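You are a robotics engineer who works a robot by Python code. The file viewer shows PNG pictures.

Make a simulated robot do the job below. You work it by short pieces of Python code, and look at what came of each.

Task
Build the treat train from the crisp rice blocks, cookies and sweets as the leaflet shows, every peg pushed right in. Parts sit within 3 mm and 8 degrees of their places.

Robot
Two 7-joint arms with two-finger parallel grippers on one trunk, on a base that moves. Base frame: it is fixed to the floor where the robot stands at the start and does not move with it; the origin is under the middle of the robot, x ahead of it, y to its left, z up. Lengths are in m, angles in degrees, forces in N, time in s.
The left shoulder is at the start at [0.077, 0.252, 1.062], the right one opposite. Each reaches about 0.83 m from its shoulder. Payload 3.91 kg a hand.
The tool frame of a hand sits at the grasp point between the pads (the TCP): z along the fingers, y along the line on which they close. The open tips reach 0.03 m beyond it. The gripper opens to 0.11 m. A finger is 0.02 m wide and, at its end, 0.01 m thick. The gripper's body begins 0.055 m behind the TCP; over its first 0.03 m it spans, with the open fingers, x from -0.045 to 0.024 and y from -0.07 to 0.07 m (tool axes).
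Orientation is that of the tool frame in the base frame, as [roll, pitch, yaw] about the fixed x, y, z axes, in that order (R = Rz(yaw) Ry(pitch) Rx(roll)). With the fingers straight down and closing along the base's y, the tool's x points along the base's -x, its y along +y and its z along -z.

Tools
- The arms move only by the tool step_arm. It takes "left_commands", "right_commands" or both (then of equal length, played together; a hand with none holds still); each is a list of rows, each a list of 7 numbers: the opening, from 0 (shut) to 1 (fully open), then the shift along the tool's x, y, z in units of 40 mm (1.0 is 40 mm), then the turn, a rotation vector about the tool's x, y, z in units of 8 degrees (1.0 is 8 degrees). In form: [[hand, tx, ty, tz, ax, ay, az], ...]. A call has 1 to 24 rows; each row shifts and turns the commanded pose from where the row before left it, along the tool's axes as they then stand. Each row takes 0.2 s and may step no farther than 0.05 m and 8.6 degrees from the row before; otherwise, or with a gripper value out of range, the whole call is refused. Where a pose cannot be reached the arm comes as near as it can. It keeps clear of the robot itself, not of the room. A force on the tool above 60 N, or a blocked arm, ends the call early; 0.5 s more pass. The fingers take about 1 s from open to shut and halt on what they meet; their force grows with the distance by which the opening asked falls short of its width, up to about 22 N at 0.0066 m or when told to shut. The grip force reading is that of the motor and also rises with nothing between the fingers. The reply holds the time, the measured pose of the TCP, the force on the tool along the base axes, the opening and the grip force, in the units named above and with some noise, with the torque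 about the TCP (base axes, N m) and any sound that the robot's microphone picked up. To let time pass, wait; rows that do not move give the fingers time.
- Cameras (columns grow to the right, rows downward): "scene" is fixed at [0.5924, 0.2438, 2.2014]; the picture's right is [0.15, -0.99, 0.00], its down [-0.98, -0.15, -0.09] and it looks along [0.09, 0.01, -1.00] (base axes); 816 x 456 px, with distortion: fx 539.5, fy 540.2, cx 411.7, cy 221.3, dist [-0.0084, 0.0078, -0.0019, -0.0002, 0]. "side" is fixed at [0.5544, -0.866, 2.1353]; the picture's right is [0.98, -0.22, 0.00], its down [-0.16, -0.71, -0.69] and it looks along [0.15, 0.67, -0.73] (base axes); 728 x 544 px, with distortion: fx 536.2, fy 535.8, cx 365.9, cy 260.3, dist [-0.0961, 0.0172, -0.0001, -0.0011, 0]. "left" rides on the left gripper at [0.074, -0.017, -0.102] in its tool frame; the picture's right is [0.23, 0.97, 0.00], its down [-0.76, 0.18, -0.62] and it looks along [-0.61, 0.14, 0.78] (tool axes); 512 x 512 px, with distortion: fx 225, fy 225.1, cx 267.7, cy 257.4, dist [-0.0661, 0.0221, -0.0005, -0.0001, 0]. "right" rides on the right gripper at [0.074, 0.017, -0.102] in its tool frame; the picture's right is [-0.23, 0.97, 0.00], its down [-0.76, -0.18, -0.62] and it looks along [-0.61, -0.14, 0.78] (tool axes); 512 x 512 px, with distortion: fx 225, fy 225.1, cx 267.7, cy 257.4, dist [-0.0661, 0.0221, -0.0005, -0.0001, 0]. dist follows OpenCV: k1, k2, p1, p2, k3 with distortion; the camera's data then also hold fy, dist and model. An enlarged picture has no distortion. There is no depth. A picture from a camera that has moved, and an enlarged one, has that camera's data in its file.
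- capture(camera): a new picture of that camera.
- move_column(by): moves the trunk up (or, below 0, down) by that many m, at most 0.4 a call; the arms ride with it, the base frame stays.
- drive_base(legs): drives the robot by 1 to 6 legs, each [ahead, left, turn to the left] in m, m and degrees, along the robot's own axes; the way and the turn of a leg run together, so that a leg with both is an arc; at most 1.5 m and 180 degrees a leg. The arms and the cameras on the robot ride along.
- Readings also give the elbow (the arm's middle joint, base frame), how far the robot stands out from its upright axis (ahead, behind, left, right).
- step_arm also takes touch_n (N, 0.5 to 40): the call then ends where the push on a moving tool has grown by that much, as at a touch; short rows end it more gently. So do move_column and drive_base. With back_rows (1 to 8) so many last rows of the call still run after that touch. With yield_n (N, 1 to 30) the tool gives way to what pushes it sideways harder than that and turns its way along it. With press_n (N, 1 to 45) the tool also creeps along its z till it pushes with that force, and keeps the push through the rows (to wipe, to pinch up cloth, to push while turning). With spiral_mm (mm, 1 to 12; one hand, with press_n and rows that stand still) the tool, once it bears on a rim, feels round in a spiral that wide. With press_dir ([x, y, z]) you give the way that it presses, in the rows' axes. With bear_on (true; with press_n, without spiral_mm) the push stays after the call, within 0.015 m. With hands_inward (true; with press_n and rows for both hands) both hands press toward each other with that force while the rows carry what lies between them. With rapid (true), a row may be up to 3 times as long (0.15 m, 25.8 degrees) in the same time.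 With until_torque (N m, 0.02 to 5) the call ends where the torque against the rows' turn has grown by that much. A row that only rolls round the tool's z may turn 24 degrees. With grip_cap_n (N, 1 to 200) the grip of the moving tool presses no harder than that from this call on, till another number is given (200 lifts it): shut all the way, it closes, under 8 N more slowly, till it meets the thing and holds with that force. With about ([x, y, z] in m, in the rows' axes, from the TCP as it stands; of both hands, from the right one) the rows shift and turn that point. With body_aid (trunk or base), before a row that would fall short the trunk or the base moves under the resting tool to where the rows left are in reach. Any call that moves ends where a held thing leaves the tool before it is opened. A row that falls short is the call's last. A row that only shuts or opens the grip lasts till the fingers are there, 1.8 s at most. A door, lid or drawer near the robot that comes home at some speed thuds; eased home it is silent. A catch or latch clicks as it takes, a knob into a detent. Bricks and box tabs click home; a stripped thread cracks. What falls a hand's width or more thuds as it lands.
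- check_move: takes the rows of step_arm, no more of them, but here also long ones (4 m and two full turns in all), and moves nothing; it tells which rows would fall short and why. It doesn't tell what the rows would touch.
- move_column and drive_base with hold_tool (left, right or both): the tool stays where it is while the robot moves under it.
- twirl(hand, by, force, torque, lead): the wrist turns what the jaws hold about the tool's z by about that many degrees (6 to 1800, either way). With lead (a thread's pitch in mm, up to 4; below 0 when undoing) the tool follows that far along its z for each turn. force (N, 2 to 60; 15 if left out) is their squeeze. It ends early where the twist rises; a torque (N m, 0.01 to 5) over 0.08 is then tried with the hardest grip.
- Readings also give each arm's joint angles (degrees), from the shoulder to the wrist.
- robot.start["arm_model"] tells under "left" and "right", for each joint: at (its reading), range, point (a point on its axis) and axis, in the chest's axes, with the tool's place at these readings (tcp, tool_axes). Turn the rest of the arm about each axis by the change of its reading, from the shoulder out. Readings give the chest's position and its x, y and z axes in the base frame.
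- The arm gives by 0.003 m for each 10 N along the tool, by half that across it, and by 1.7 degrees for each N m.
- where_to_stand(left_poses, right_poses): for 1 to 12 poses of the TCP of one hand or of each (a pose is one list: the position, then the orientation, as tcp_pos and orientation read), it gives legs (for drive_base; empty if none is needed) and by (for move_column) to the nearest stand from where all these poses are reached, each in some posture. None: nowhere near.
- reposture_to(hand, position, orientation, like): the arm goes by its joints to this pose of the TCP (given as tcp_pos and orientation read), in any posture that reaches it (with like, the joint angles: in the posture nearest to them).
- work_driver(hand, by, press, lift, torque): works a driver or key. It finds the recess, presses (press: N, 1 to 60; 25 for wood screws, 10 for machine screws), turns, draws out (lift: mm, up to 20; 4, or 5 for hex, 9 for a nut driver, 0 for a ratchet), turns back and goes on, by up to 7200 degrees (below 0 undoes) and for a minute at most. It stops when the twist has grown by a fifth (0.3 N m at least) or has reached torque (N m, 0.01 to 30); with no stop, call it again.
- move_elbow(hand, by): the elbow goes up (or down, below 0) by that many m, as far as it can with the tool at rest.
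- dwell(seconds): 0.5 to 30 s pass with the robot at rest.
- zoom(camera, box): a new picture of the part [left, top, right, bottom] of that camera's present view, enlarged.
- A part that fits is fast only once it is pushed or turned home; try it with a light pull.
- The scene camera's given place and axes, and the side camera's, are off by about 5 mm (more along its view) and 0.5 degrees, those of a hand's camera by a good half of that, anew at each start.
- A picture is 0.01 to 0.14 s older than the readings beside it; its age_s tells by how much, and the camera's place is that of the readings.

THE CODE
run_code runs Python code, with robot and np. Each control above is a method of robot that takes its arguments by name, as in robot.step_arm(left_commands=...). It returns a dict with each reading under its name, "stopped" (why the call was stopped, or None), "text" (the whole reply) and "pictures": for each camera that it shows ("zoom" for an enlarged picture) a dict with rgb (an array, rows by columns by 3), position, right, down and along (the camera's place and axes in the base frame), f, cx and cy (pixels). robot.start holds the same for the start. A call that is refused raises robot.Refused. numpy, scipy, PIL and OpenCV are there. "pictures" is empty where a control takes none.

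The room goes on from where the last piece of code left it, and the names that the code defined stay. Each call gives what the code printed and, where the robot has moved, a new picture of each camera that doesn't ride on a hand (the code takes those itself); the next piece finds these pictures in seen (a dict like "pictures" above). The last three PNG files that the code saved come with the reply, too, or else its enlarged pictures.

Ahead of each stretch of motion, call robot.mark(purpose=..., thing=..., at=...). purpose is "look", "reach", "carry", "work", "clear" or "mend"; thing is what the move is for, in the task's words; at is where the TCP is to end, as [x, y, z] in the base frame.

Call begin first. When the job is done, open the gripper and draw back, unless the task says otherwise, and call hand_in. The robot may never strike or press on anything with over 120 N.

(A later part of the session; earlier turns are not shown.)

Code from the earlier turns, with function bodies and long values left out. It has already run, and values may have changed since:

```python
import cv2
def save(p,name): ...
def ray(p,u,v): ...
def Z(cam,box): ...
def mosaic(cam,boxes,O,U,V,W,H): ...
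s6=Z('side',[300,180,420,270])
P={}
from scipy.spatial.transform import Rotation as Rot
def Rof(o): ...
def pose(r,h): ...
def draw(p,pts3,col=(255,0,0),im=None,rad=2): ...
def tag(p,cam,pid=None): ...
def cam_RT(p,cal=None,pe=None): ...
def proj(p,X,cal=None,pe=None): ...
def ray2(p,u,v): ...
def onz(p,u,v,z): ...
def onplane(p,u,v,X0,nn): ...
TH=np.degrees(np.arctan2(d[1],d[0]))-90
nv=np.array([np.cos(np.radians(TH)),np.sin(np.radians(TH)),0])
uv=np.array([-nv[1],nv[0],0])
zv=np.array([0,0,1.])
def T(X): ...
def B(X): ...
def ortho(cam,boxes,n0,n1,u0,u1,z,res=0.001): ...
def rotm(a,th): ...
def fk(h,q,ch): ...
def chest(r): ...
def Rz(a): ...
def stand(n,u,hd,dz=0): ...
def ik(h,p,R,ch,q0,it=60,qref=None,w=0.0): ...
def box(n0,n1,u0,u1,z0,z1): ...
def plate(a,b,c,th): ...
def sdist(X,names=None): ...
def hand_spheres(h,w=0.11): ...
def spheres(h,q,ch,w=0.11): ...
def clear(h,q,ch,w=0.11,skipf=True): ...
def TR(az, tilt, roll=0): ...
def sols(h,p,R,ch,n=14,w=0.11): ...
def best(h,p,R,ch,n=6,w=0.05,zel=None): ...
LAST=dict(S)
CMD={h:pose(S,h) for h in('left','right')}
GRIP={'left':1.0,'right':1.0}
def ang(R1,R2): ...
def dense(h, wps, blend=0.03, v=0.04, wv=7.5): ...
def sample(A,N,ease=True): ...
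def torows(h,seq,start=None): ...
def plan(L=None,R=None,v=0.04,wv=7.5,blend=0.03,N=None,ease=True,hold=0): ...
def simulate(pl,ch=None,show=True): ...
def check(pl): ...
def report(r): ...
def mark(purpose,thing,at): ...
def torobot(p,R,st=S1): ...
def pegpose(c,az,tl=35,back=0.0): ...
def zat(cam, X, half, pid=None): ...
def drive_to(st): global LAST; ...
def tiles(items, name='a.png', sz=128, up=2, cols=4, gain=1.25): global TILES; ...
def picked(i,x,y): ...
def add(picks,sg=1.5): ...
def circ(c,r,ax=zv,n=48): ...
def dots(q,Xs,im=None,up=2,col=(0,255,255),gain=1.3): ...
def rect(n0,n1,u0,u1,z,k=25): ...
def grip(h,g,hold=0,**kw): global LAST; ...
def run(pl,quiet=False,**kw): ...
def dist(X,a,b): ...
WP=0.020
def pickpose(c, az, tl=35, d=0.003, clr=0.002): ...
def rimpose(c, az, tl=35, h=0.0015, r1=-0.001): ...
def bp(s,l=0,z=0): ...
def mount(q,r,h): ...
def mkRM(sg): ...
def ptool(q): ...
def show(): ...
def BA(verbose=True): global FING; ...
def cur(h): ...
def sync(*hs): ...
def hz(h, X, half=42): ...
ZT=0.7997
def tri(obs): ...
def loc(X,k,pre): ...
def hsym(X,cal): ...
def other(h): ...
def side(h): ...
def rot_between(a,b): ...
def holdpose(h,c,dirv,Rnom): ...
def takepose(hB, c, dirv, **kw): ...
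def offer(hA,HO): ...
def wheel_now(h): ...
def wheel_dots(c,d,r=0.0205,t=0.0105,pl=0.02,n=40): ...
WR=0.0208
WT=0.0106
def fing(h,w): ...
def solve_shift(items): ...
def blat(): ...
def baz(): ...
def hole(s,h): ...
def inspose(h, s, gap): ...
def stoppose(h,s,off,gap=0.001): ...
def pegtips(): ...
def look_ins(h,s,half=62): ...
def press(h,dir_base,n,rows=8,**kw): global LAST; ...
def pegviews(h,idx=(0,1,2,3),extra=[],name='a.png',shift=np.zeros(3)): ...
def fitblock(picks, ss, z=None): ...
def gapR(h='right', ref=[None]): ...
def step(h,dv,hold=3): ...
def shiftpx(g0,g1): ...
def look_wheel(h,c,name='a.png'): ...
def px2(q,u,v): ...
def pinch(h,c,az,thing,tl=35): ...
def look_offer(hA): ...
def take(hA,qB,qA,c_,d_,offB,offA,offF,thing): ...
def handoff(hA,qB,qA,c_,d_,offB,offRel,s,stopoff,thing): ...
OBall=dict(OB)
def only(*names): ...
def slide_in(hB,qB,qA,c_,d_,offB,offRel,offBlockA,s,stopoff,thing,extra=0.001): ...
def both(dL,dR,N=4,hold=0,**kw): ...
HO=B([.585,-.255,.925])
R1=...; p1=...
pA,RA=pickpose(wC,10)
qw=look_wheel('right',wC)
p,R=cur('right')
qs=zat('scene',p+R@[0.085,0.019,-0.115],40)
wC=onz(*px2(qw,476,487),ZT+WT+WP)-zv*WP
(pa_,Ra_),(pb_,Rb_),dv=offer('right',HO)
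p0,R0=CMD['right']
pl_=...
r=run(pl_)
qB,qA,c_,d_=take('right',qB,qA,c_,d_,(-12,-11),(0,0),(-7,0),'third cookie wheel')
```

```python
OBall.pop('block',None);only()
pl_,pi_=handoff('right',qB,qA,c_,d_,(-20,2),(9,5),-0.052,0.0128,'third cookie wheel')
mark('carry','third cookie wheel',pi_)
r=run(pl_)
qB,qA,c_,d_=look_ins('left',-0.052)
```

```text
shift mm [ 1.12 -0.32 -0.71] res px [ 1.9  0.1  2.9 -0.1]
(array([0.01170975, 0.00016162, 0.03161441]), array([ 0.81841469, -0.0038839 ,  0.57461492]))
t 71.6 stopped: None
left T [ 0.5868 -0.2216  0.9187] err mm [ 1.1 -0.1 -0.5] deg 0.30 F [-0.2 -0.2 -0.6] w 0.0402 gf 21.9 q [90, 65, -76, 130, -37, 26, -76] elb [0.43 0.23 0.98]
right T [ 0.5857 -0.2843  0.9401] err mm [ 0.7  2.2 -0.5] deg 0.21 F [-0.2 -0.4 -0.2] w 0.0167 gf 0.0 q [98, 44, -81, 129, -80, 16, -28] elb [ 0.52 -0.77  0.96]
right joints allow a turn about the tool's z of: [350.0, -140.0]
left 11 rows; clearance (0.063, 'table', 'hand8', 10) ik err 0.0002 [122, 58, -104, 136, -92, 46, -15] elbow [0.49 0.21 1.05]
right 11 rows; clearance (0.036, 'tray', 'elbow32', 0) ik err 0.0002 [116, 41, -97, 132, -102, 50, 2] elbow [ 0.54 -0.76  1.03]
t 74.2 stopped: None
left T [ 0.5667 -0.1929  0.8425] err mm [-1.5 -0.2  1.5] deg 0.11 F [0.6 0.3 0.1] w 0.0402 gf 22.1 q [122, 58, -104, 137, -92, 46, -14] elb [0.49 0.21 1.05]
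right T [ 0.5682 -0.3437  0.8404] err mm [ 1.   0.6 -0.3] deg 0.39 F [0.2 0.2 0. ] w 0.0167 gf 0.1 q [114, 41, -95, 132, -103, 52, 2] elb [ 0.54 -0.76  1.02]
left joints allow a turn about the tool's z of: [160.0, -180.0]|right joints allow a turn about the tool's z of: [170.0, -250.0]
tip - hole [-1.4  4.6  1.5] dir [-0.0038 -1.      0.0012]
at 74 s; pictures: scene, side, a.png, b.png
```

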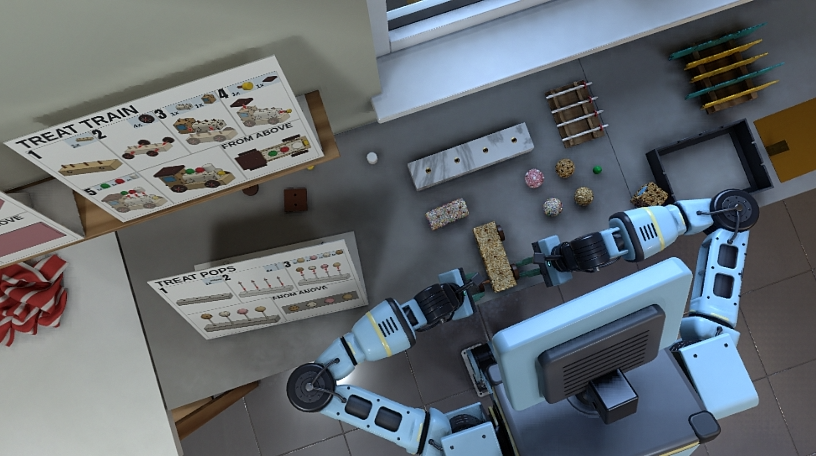

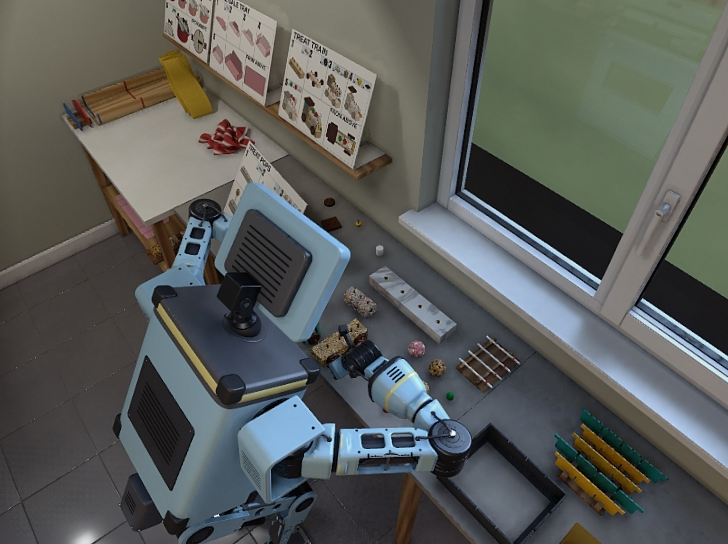

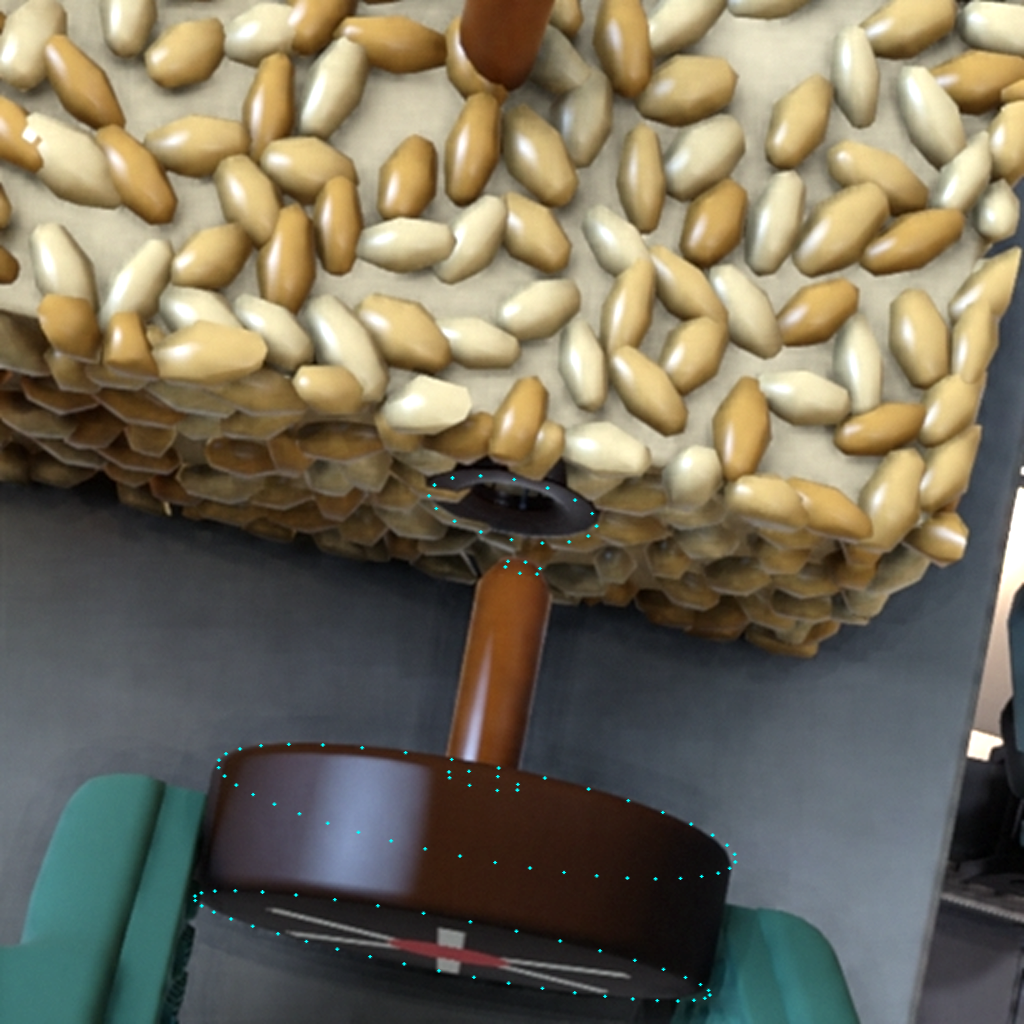

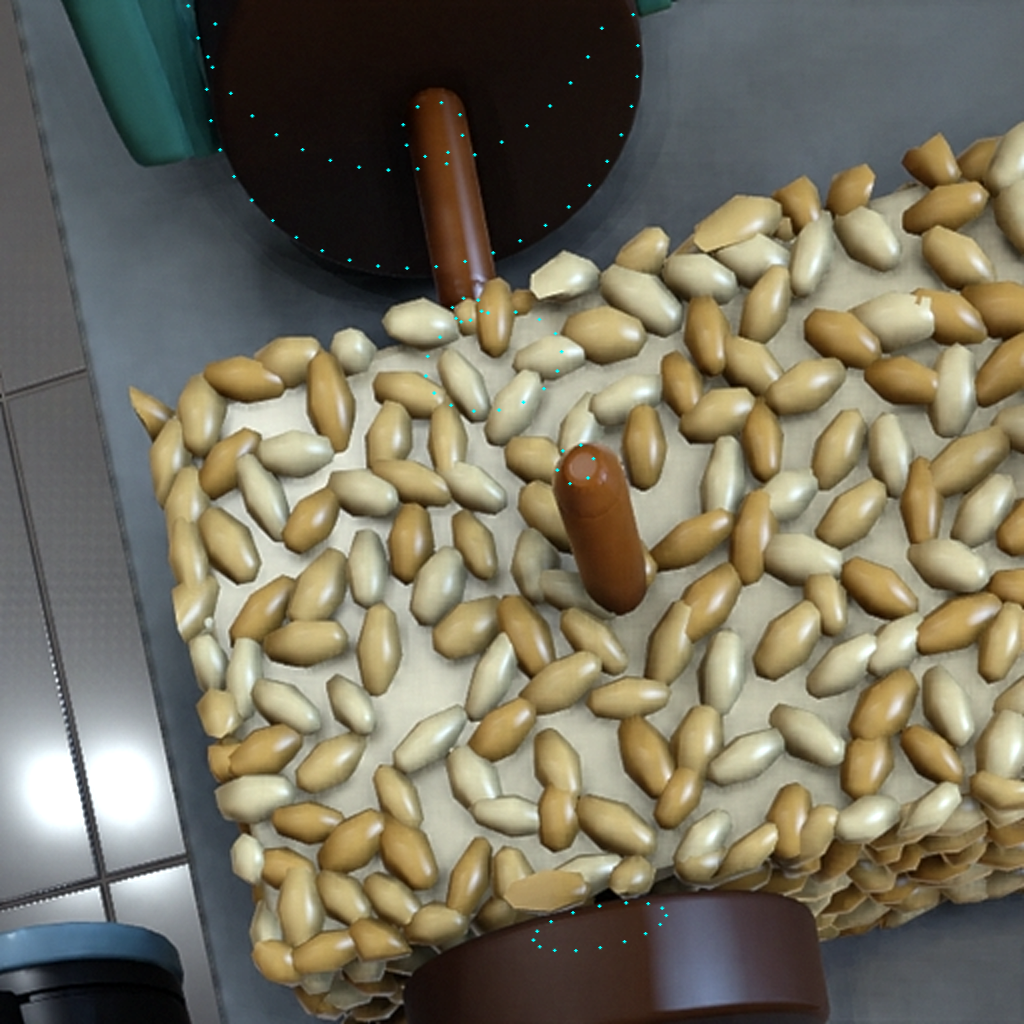

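```python
r=slide_in('left',qB,qA,c_,d_,(-4,5),(-2,2),(6,3),-0.052,0.0120,'third cookie wheel')
def look_pair(s,nm=('a.png','b.png')):
    for h,n in zip(('left','right'),nm):
        dv=-side(h)*blat();cw=hole(s,h)-dv*0.0008
        q=hz(h,cw+dv*0.008,70);save(dots(q,np.vstack([wheel_dots(cw,dv,WR,0.0102)]+[circ(p,0.0015,zv,6) for p in pegtips()]),gain=1.5),n)
look_pair(-0.052)
```

```text
shift mm [-0.01  0.27 -0.54] res px [ 2.3  0.4  2.8 -0.5]
shift mm [ 0.52 -0.38 -0.17] res px [-0. -0.]
tip-hole [-0.2  0.7 -1.3]
t 76.7 stopped: None
left T [ 0.5679 -0.2197  0.8417] err mm [-0.1 -1.5  0.1] deg 0.18 F [-0.2 -0.4  0.1] w 0.0402 gf 21.6 q [123, 52, -104, 136, -96, 45, -8] elb [0.51 0.19 1.06]
right T [ 0.5681 -0.3399  0.8397] err mm [ 0.3 -0.6 -1. ] deg 0.35 F [ 0.   0.7 -0.7] w 0.0167 gf 0.2 q [114, 40, -94, 132, -102, 52, 2] elb [ 0.54 -0.76  1.02]
left joints allow a turn about the tool's z of: [160.0, -180.0]
at 77 s; pictures: scene, side, a.png, b.png
```

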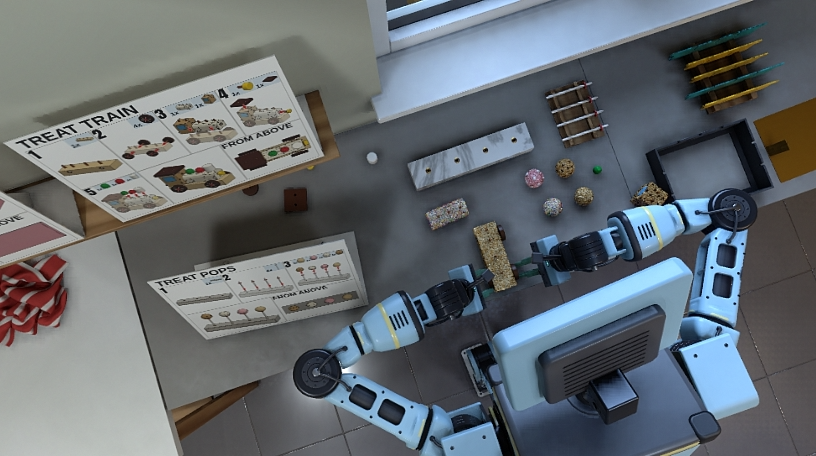

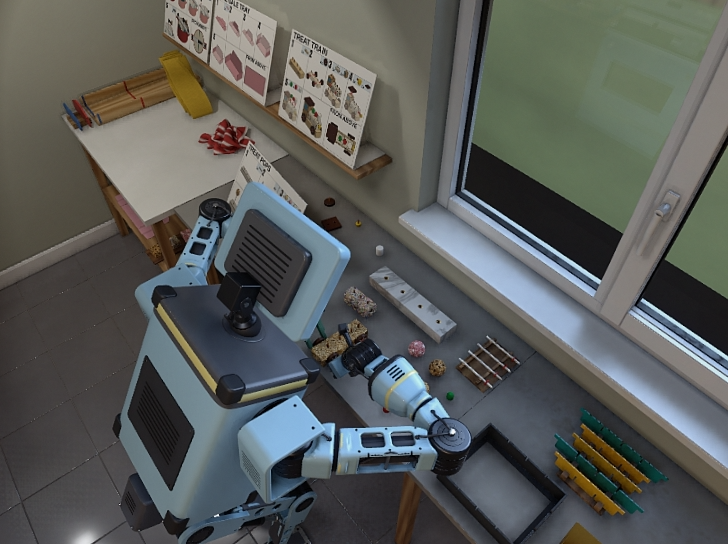

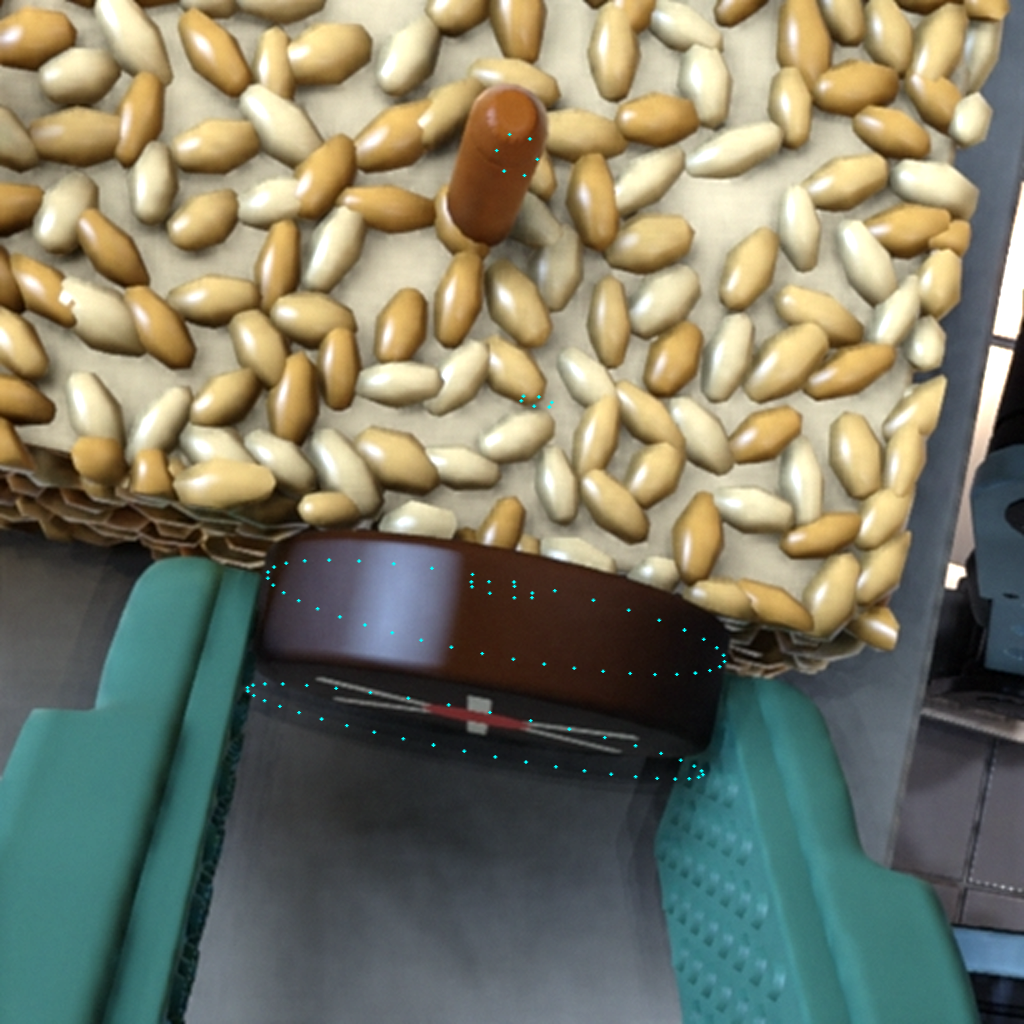

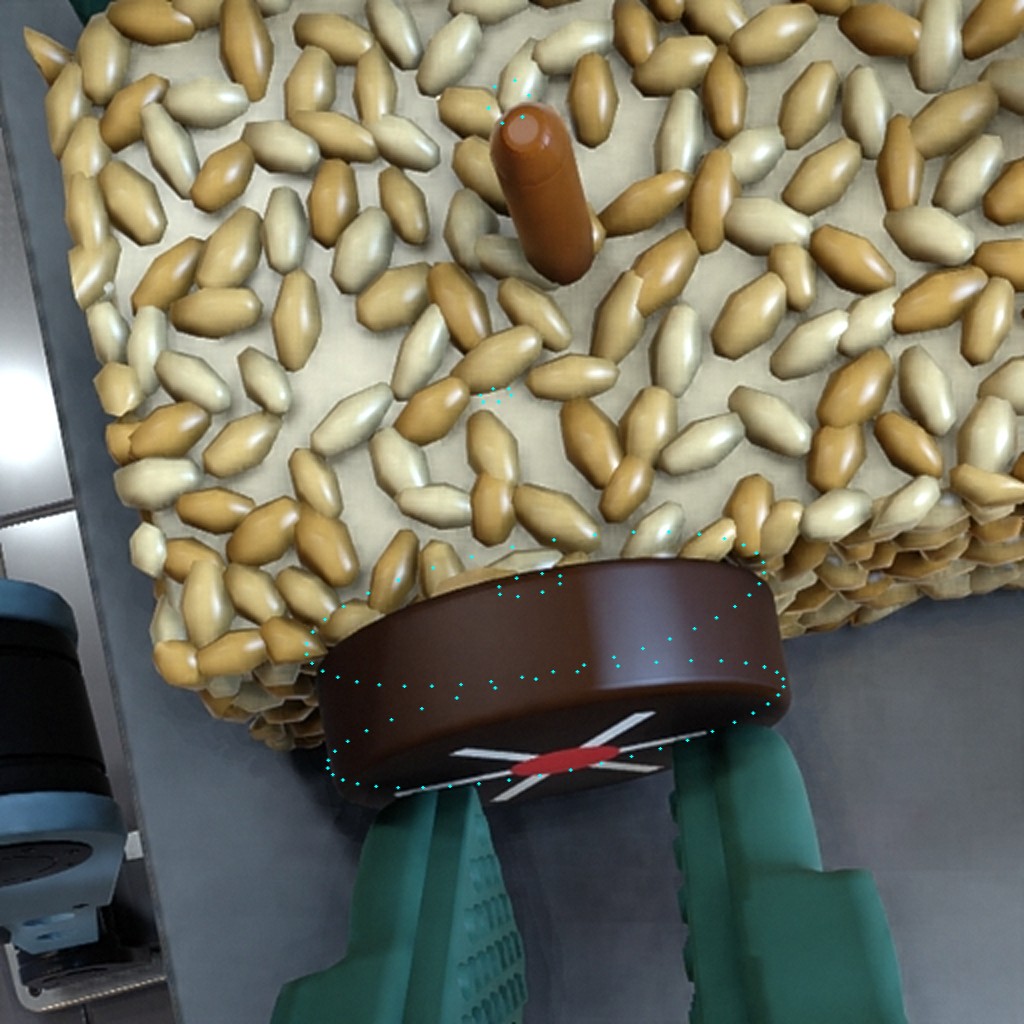

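```python
def gapL():
    q=Z('left',[235,120,321,206]);return q,cv2.cvtColor(q['rgb'],cv2.COLOR_RGB2GRAY).astype(np.float32)
q0,g0=gapL()
r=both(-blat()*0.012,blat()*0.012,N=6,hold=2)
q1,g1=gapL();print('under load',shiftpx(g0,g1))
r=both(blat()*0.010,-blat()*0.012,N=4)
q2,g2_=gapL();print('eased',shiftpx(g1,g2_))
u0=T(r['left_tcp_pos'])[1]
r=step('left',blat()*0.0035,hold=1);report(r)
q3,g3_=gapL();print('pulled',shiftpx(g2_,g3_),'hand moved',T(r['left_tcp_pos'])[1]-u0)
save(np.vstack([np.hstack([q0['rgb'],q1['rgb']]),np.hstack([q2['rgb'],q3['rgb']])]),'c.png')
look_pair(-0.052)
```

```text
t 78.5 stopped: None
left T [ 0.5678 -0.2218  0.8414] err mm [-0.2  8.4 -0.2] deg 2.05 F [-0.8 30.5  0.3] w 0.0402 gf 21.7 q [123, 51, -104, 135, -96, 47, -6] elb [0.52 0.18 1.06]
right T [ 0.5678 -0.3373  0.8396] err mm [-0.  -9.9 -1.1] deg 1.63 F [  0.1 -28.5   0.2] w 0.0167 gf 0.0 q [114, 39, -94, 131, -102, 54, 3] elb [ 0.55 -0.75  1.02]
left joints allow a turn about the tool's z of: [170.0, -180.0]|right joints allow a turn about the tool's z of: [170.0, -180.0]
under load (-1, 25, 0.97)
t 79.7 stopped: None
left T [ 0.5673 -0.2221  0.8409] err mm [-0.8 -1.9 -0.7] deg 0.51 F [ 0.2 -1.  -0.2] w 0.0402 gf 21.3 q [122, 52, -104, 136, -96, 46, -7] elb [0.52 0.18 1.05]
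right T [ 0.5673 -0.339   0.8409] err mm [-0.5  0.3  0.2] deg 0.31 F [0.5 0.4 0.2] w 0.0167 gf 0.1 q [115, 41, -95, 132, -102, 51, 2] elb [ 0.54 -0.75  1.02]
left joints allow a turn about the tool's z of: [160.0, -180.0]|right joints allow a turn about the tool's z of: [170.0, -250.0]
eased (0, -4, 0.98)
t 80.3 stopped: None
left T [ 0.5678 -0.2168  0.841 ] err mm [-0.3 -0.1 -0.6] deg 0.48 F [ 0.1 -0.4 -0.1] w 0.0402 gf 21.9 q [122, 53, -104, 136, -95, 46, -8] elb [0.51 0.19 1.05]
right T [ 0.5674 -0.3391  0.8408] err mm [-0.4  0.2  0.1] deg 0.31 F [-0.1 -0.3 -0.2] w 0.0167 gf 0.1 q [115, 41, -95, 132, -102, 51, 2] elb [ 0.54 -0.75  1.02]
left joints allow a turn about the tool's z of: [160.0, -180.0]
pulled (10, -41, 0.99) hand moved 0.005270378943514037
at 80 s; pictures: scene, side, c.png, a.png, b.png
```

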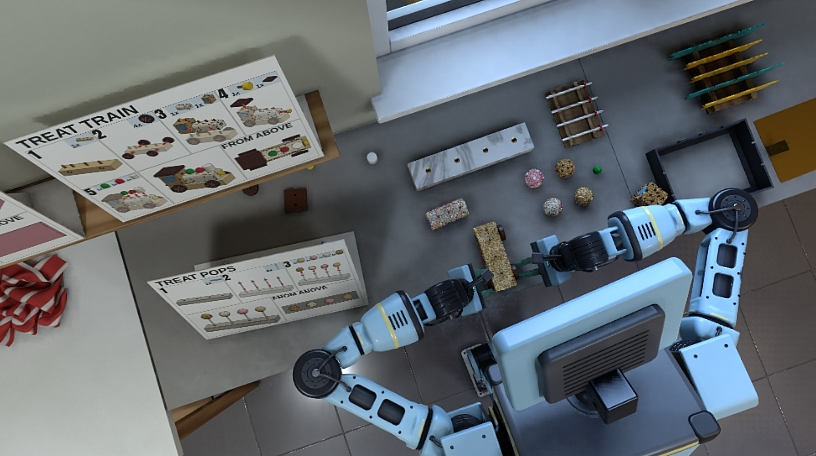

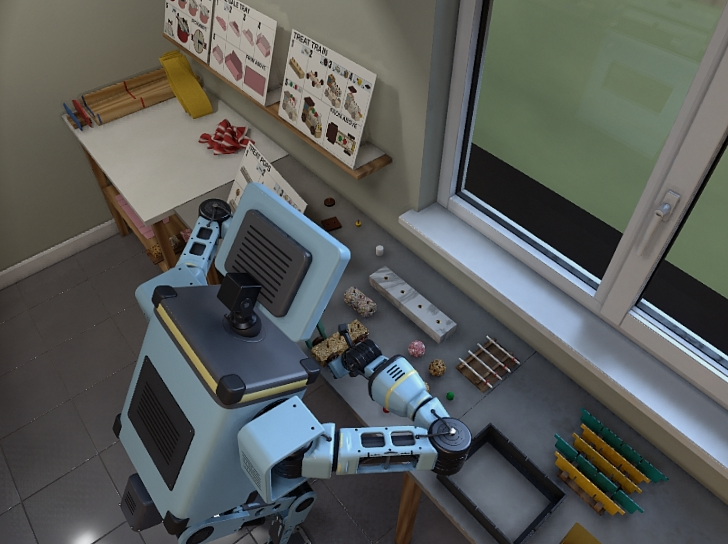

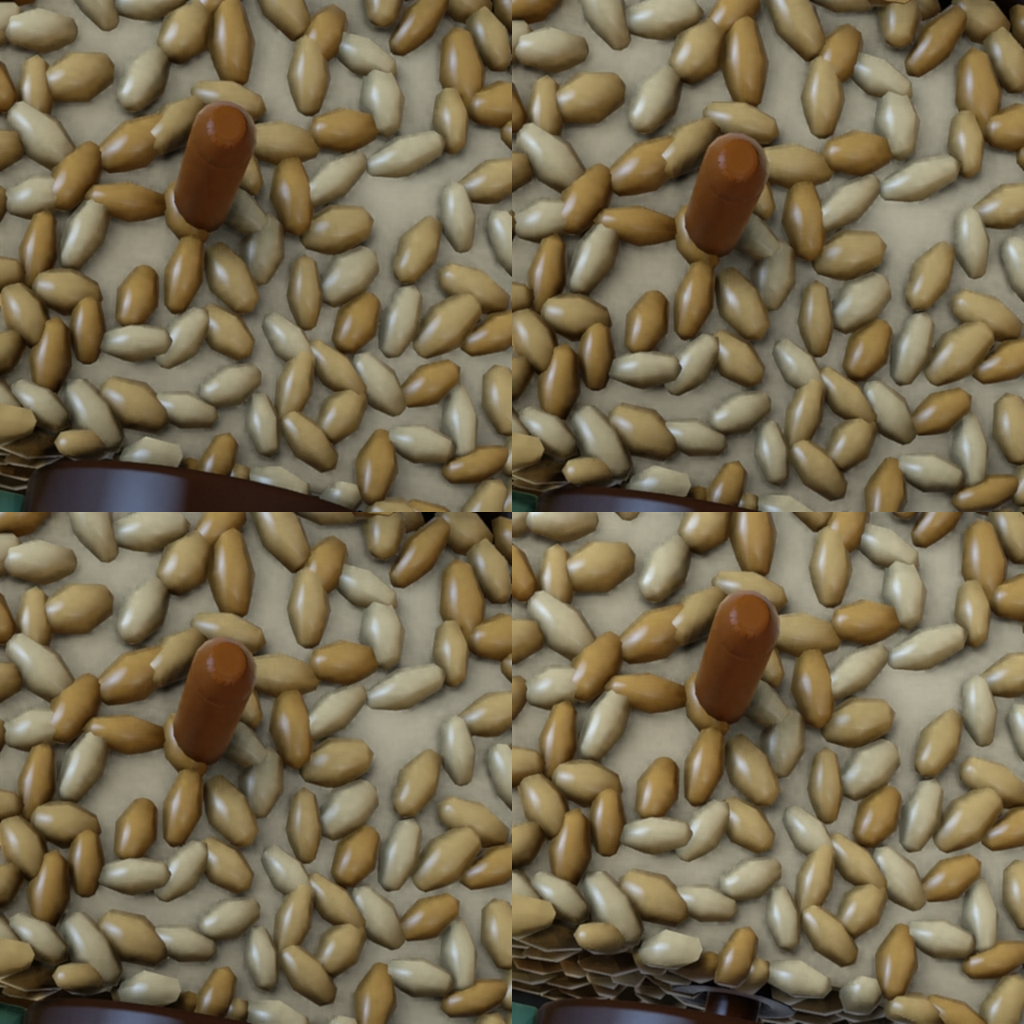

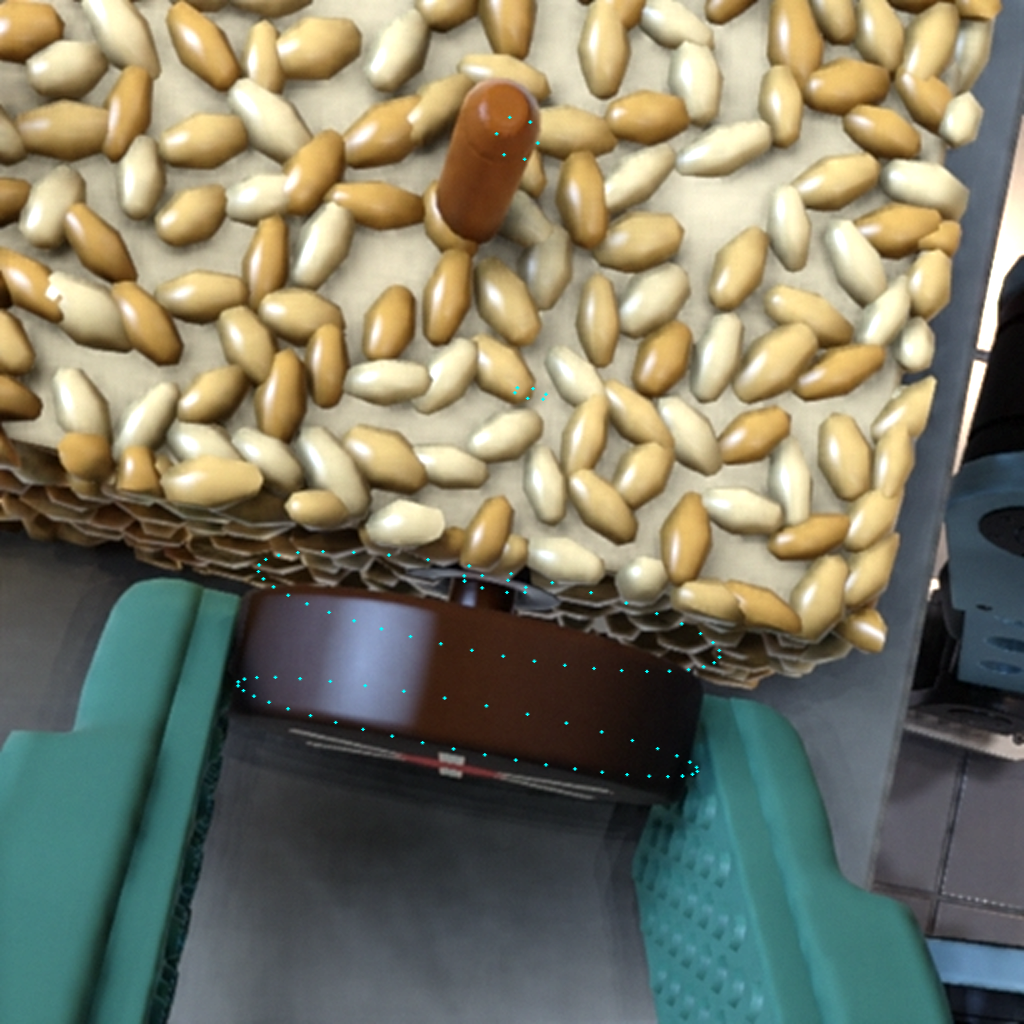

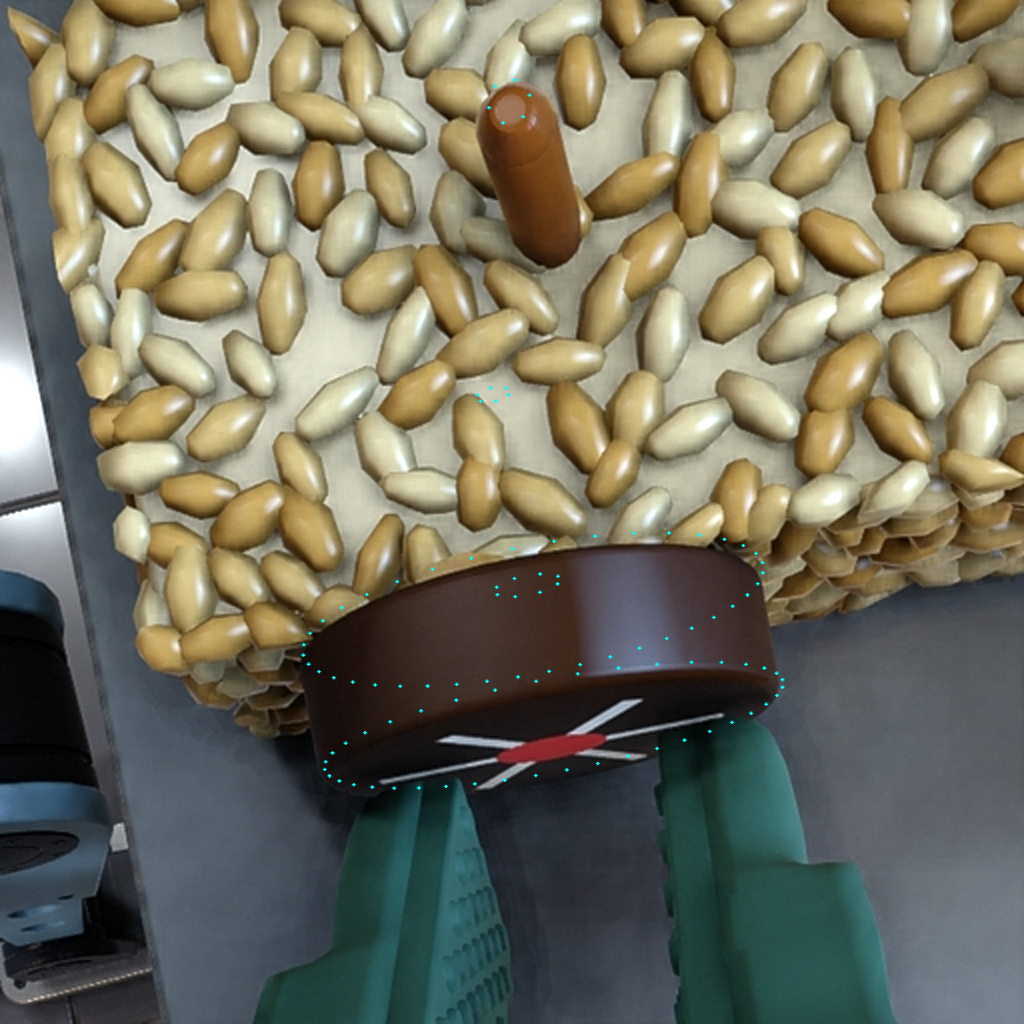

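```python
p0,R0=CMD['left']
mark('work','third cookie wheel',p0-blat()*0.004)
r=run(plan(L=[(p0-blat()*0.0075,R0,0)],N=4,hold=1))
q1,g1=gapL();print('in',shiftpx(g2_,g1))
r=run(plan(L=[(p0-blat()*0.0042,R0,0)],N=2))
q2,g3_=gapL();print('eased',shiftpx(g2_,g3_))
mark('clear','third cookie wheel',CMD['left'][0])
r=grip('left',0.52)
look_pair(-0.052)
```

```text
t 81.5 stopped: None
left T [ 0.5685 -0.2246  0.8414] err mm [ 0.5 -0.5 -0.2] deg 0.73 F [-1.   5.7  0.1] w 0.0402 gf 21.9 q [122, 51, -104, 135, -96, 46, -6] elb [0.51 0.18 1.05]
right T [ 0.5674 -0.3406  0.8408] err mm [-0.4 -1.3  0.1] deg 0.38 F [-0.  -3.1 -0.7] w 0.0167 gf 0.1 q [115, 41, -95, 132, -102, 51, 2] elb [ 0.55 -0.76  1.02]
left joints allow a turn about the tool's z of: [160.0, -180.0]
in (5, 5, 0.99)
t 82.1 stopped: None
left T [ 0.5684 -0.2202  0.8409] err mm [ 0.3  0.7 -0.7] deg 0.34 F [-0.2 -0.1 -0.1] w 0.0402 gf 22.4 q [122, 52, -104, 136, -95, 46, -8] elb [0.51 0.18 1.05]
right T [ 0.5675 -0.3402  0.8395] err mm [-0.3 -0.9 -1.2] deg 0.20 F [ 0.1 -0.3  0.8] w 0.0167 gf 0.2 q [115, 41, -95, 132, -102, 51, 2] elb [ 0.55 -0.76  1.02]
left joints allow a turn about the tool's z of: [160.0, -180.0]
eased (5, -7, 0.99)
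t 82.7 stopped: None
left T [ 0.5684 -0.2202  0.8409] err mm [ 0.3  0.7 -0.7] deg 0.34 F [-0.2 -1.4 -0.1] w 0.0576 gf 0.1 q [122, 52, -104, 136, -95, 46, -8] elb [0.51 0.18 1.05]
right T [ 0.5674 -0.3403  0.8394] err mm [-0.3 -1.  -1.3] deg 0.29 F [ 0.2 -0.8  0.4] w 0.0167 gf 0.0 q [115, 41, -95, 132, -102, 51, 2] elb [ 0.55 -0.76  1.02]
left joints allow a turn about the tool's z of: [160.0, -180.0]
at 83 s; pictures: scene, side, a.png, b.png
```

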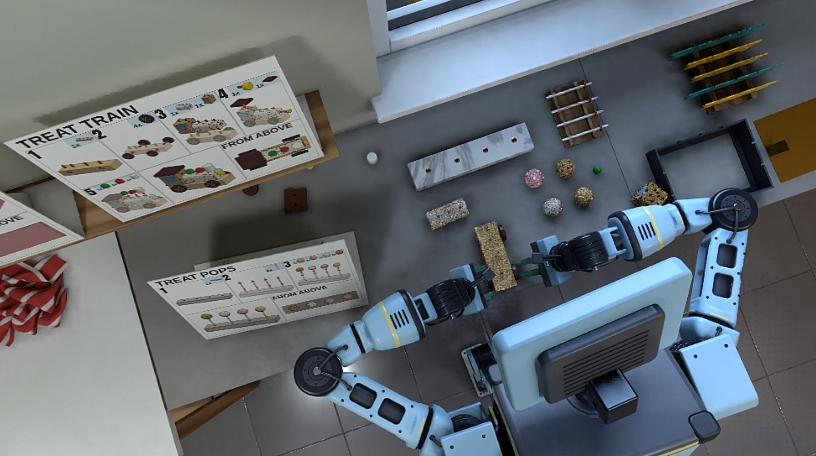

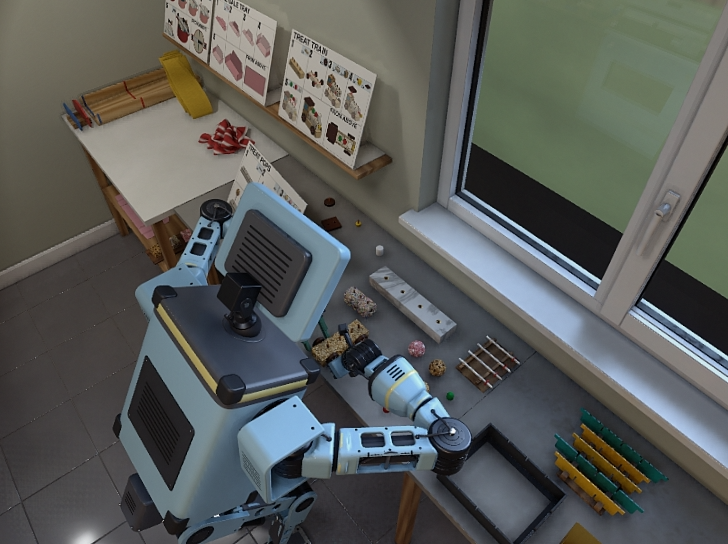

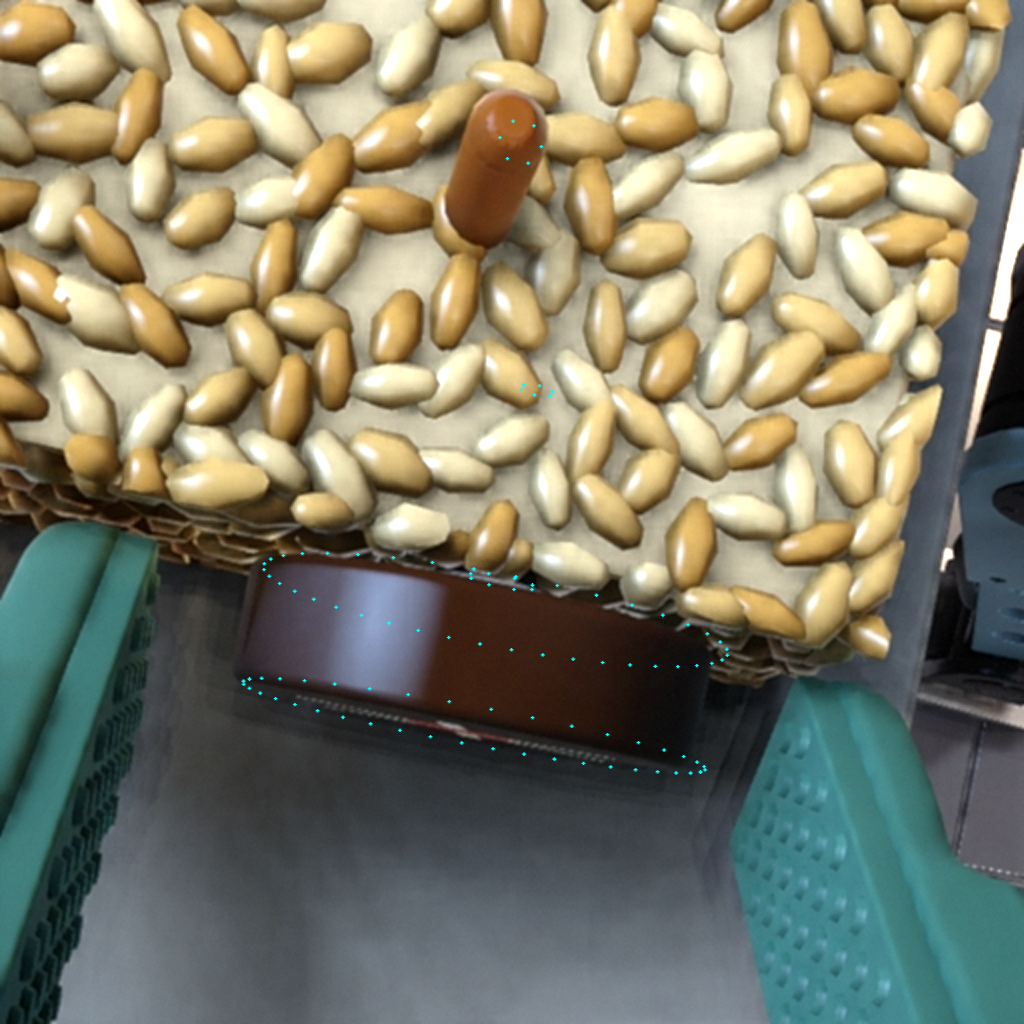

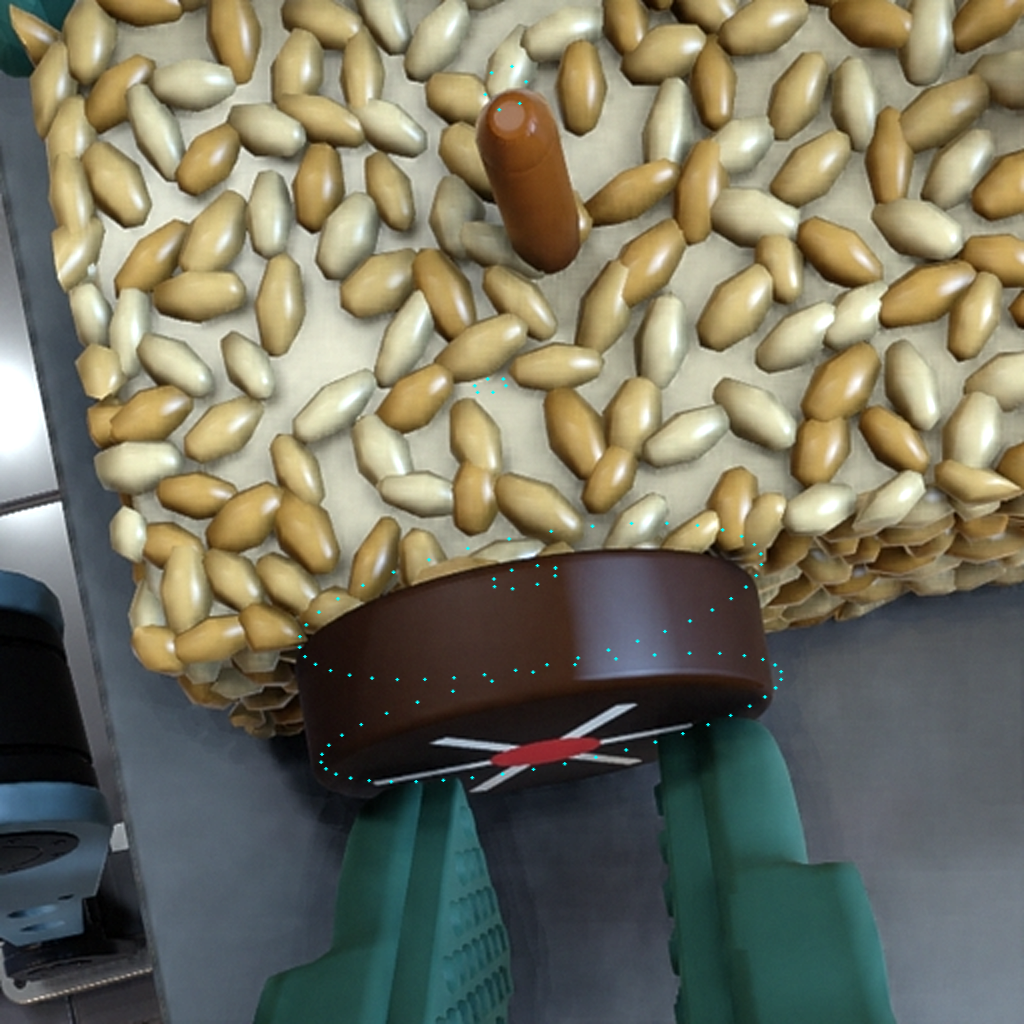

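```python
OBall['marsh']=box(.948,.976,-.075,-.047,.8,.831);OBall['lamp']=box(.985,1.007,.088,.11,.8,.831);OBall['cab']=box(.595,.67,-.735,-.66,.8,.875);OBall['train']=box(.533,.706,-.315,-.235,.8,.85);only()
wD=onz(s6,181,129,ZT+WT);print(T(wD))
def stT(st): return B([st[0],st[1],0]),Rz(TH+st[2])
def mapst(p,R,a,b):
    ta,Ra=stT(a);tb,Rb=stT(b);return tb+Rb@Ra.T@(p-ta),Rb@Ra.T@R
def nowst():
    x,y,hd=LAST['robot x, y, heading'];t=T([x,y,0]);return (t[0],t[1],hd-TH)
def simq(h,seq,q,ch,names=None):
    W={}
    for i,(p,R,g) in enumerate(seq):
        q,e=ik(h,p,R,ch,q,30);C,rr,nm=spheres(h,q,ch,g*0.11)
        if e>1e-3: W['IKERR']=(round(e,4),i)
        for k,d in sdist(T(C),names).items():
            d=d-rr
            if k=='table': d[:8]=9
            j=d.argmin()
            if k not in W or d[j]<W[k][0]: W[k]=(round(float(d[j]),3),nm[j]+str(j),i)
    print(' ',h,{k:v for k,v in W.items() if v[0]<0.07},np.round(np.degrees(q)).astype(int).tolist(),'elbow',np.round(T(fk(h,q,ch)[2][3]),2));return q
def simdrive(Q,a,b,G):
    for h,q in Q.items():
        W={}
        x=Rz(-a[2])@np.array([b[0]-a[0],b[1]-a[1],0]);th=b[2]-a[2];k=1 if abs(th)<1e-3 else np.radians(th)/2/np.sin(np.radians(th)/2);v=Rz(-th/2)@x*k;pos=np.array([a[0],a[1],0.])
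        for i in range(21):
            ch=stand(pos[0],pos[1],a[2]+th*i/20);C,rr,nm=spheres(h,q,ch,G[h]*0.11)
            for k_,d in sdist(T(C)).items():
                d=d-rr;j=d.argmin()
                if k_ not in W or d[j]<W[k_][0]: W[k_]=(round(float(d[j]),3),nm[j]+str(j),i)
            pos=pos+Rz(a[2]+th*(i+.5)/20)@v/20
        print('  drive',h,{k:v for k,v in W.items() if v[0]<0.07})
def plan_from(h,start,wps,**kw):
    c,g=CMD[h],GRIP[h];CMD[h]=start[:2];GRIP[h]=start[2]
    try: return plan(**{h[0].upper():wps},**kw)[h]
    finally: CMD[h]=c;GRIP[h]=g
sync();ST=nowst()
for S2,az in(((0.28,-0.12,40),52),((0.30,-0.10,35),50),((0.26,-0.10,45),52)):
    print(S2,az)
    E0=(B([.80,-.09,.945]),TR(45,35))
    p0,R0=CMD['left'];p1,R1=CMD['right']
    pl_=plan(R=[(p1-uv*0.02+zv*0.02,R1,0.15),(p1-uv*0.08+zv*0.09,TR(70,35),0.2),mapst(*E0,S2,ST)+(0.22,)],L=[(p0+uv*0.022+zv*0.025,R0,0.52),(B([.545,-.19,.93]),TR(-90,80),0.54)])
    Q={h:simq(h,pl_[h],np.radians(LAST[h+'_joint angles']),chest(LAST)) for h in pl_}
    simdrive(Q,ST,S2,{'left':.54,'right':.22})
    pA,RA=pickpose(wD,az)
    seq=plan_from('right',E0+(0.22,),[(B([.905,-.02,.885]),TR(50,35),.22),(B([.94,.12,.878]),RA,.22),(pA-RA[:,2]*0.04,RA,.22),(pA,RA,.22)])
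    simq('right',seq,Q['right'],stand(*S2))
```

```text
[0.99223606 0.26381318 0.8103    ]
(0.28, -0.12, 40) 52
  left {'table': (0.068, 'hand8', 0), 'train': (-0.0, 'hand0', 0)} [93, 75, -81, 138, -28, 26, -85] elbow [0.39 0.26 1.01]
  right {'balls': (0.04, 'hand18', 0), 'cab': (0.046, 'hand1', 13), 'train': (0.014, 'hand0', 0), 'IKERR': (np.float64(0.0163), 13)} [129, 85, -87, 144, -111, 76, 59] elbow [ 0.33 -0.89  1.07]
  drive left {'pops': (0.064, 'hand8', 8)}
  drive right {'cab': (0.048, 'hand1', 0)}
  right {'table': (0.064, 'hand8', 12), 'wall': (0.029, 'hand19', 12), 'shelf': (0.026, 'fore36', 9), 'sill': (0.059, 'hand19', 4), 'trainleaf': (0.042, 'fore36', 9), 'pops': (0.055, 'fore35', 10), 'marsh': (0.051, 'hand1', 3), 'lamp': (0.031, 'hand1', 7)} [117, 19, -91, 51, -108, 52, 27] elbow [ 0.8  -0.11  1.03]
(0.3, -0.1, 35) 50
  left {'table': (0.068, 'hand8', 0), 'train': (-0.0, 'hand0', 0)} [93, 75, -81, 138, -28, 26, -85] elbow [0.39 0.26 1.01]
  right {'balls': (0.04, 'hand18', 0), 'cab': (0.057, 'hand1', 13), 'train': (0.014, 'hand0', 0), 'IKERR': (np.float64(0.0263), 13)} [129, 80, -87, 144, -111, 76, 61] elbow [ 0.36 -0.88  1.07]
  drive left {'pops': (0.05, 'hand8', 8)}
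  drive right {'cab': (0.055, 'hand1', 0)}
  right {'IKERR': (np.float64(0.0086), 0), 'table': (0.064, 'hand8', 12), 'wall': (0.031, 'hand26', 12), 'shelf': (0.026, 'fore36', 9), 'sill': (0.059, 'hand19', 4), 'trainleaf': (0.042, 'fore36', 9), 'pops': (0.055, 'fore35', 10), 'marsh': (0.051, 'hand1', 3), 'lamp': (0.031, 'hand1', 7)} [117, 14, -91, 54, -111, 54, 32] elbow [ 0.81 -0.12  1.03]
(0.26, -0.1, 45) 52
  left {'table': (0.068, 'hand8', 0), 'train': (-0.001, 'hand0', 0)} [93, 75, -81, 138, -28, 26, -85] elbow [0.39 0.26 1.01]
  right {'balls': (0.04, 'hand18', 0), 'tray': (0.052, 'hand1', 14), 'cab': (0.045, 'hand1', 10), 'train': (0.014, 'hand0', 0), 'IKERR': (np.float64(0.0218), 14)} [129, 100, -85, 144, -108, 73, 50] elbow [ 0.25 -0.89  1.06]
  drive left {}
  drive right {'tray': (0.053, 'hand1', 0), 'cab': (0.048, 'hand1', 0)}
  right {'IKERR': (np.float64(0.0067), 0), 'table': (0.064, 'hand8', 12), 'wall': (0.029, 'hand19', 12), 'shelf': (0.025, 'fore36', 9), 'sill': (0.059, 'hand19', 4), 'trainleaf': (0.041, 'fore36', 9), 'pops': (0.056, 'fore35', 10), 'marsh': (0.051, 'hand1', 3), 'lamp': (0.031, 'hand1', 7)} [117, 32, -92, 61, -108, 52, 29] elbow [ 0.81 -0.12  1.03]
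at 83 s; pictures: none, as the robot has not moved
```

```python
S2=(0.28,-0.12,40);azD=52
E0=(B([.86,-.06,.94]),TR(52,35))
pl_=plan(R=[(p1-uv*0.022+zv*0.02,R1,0.15),(p1-uv*0.08+zv*0.09+nv*0.02,TR(70,35),0.2),mapst(*E0,S2,ST)+(0.22,)],L=[(p0+uv*0.025+zv*0.02,R0,0.52),(B([.55,-.19,.93]),TR(-90,80),0.54)],blend=0.02)
Q={h:simq(h,pl_[h],np.radians(LAST[h+'_joint angles']),chest(LAST)) for h in pl_}
simdrive(Q,ST,S2,{'left':.54,'right':.22})
pA,RA=pickpose(wD,azD)
seq=plan_from('right',E0+(0.22,),[(B([.915,.01,.88]),RA,.22),(B([.945,.13,.875]),RA,.22),(pA-RA[:,2]*0.035,RA,.22),(pA,RA,.22)])
simq('right',seq,Q['right'],stand(*S2));check(pl_)
print(robot.where_to_stand(right_poses=[list(map(float,pA))+list(map(float,Rot.from_matrix(RA).as_euler('xyz',degrees=True)))])['text'])
```

```text
left {'table': (0.068, 'hand8', 0), 'train': (0.001, 'hand0', 0)} [94, 75, -81, 137, -27, 26, -85] elbow [0.39 0.26 1.01]
  right {'balls': (0.04, 'hand18', 0), 'cab': (0.045, 'hand1', 11), 'train': (0.015, 'hand0', 0)} [127, 81, -88, 132, -108, 68, 43] elbow [ 0.36 -0.88  1.07]
  drive left {'pops': (0.059, 'hand8', 8)}
  drive right {'shelf': (0.065, 'hand26', 20), 'balls': (0.066, 'hand0', 2), 'cab': (0.046, 'hand1', 0)}
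  right {'table': (0.064, 'hand8', 11), 'wall': (0.029, 'hand19', 11), 'shelf': (0.028, 'fore36', 8), 'sill': (0.061, 'hand19', 2), 'trainleaf': (0.044, 'fore36', 8), 'pops': (0.056, 'fore34', 11), 'marsh': (0.058, 'hand1', 2), 'lamp': (0.028, 'hand1', 6)} [116, 19, -91, 51, -108, 52, 27] elbow [ 0.8  -0.11  1.03]
every row is in reach
legs: [[0.225, 0.45, 0.0]]
by: 0.0
at 83 s; pictures: scene, side
```

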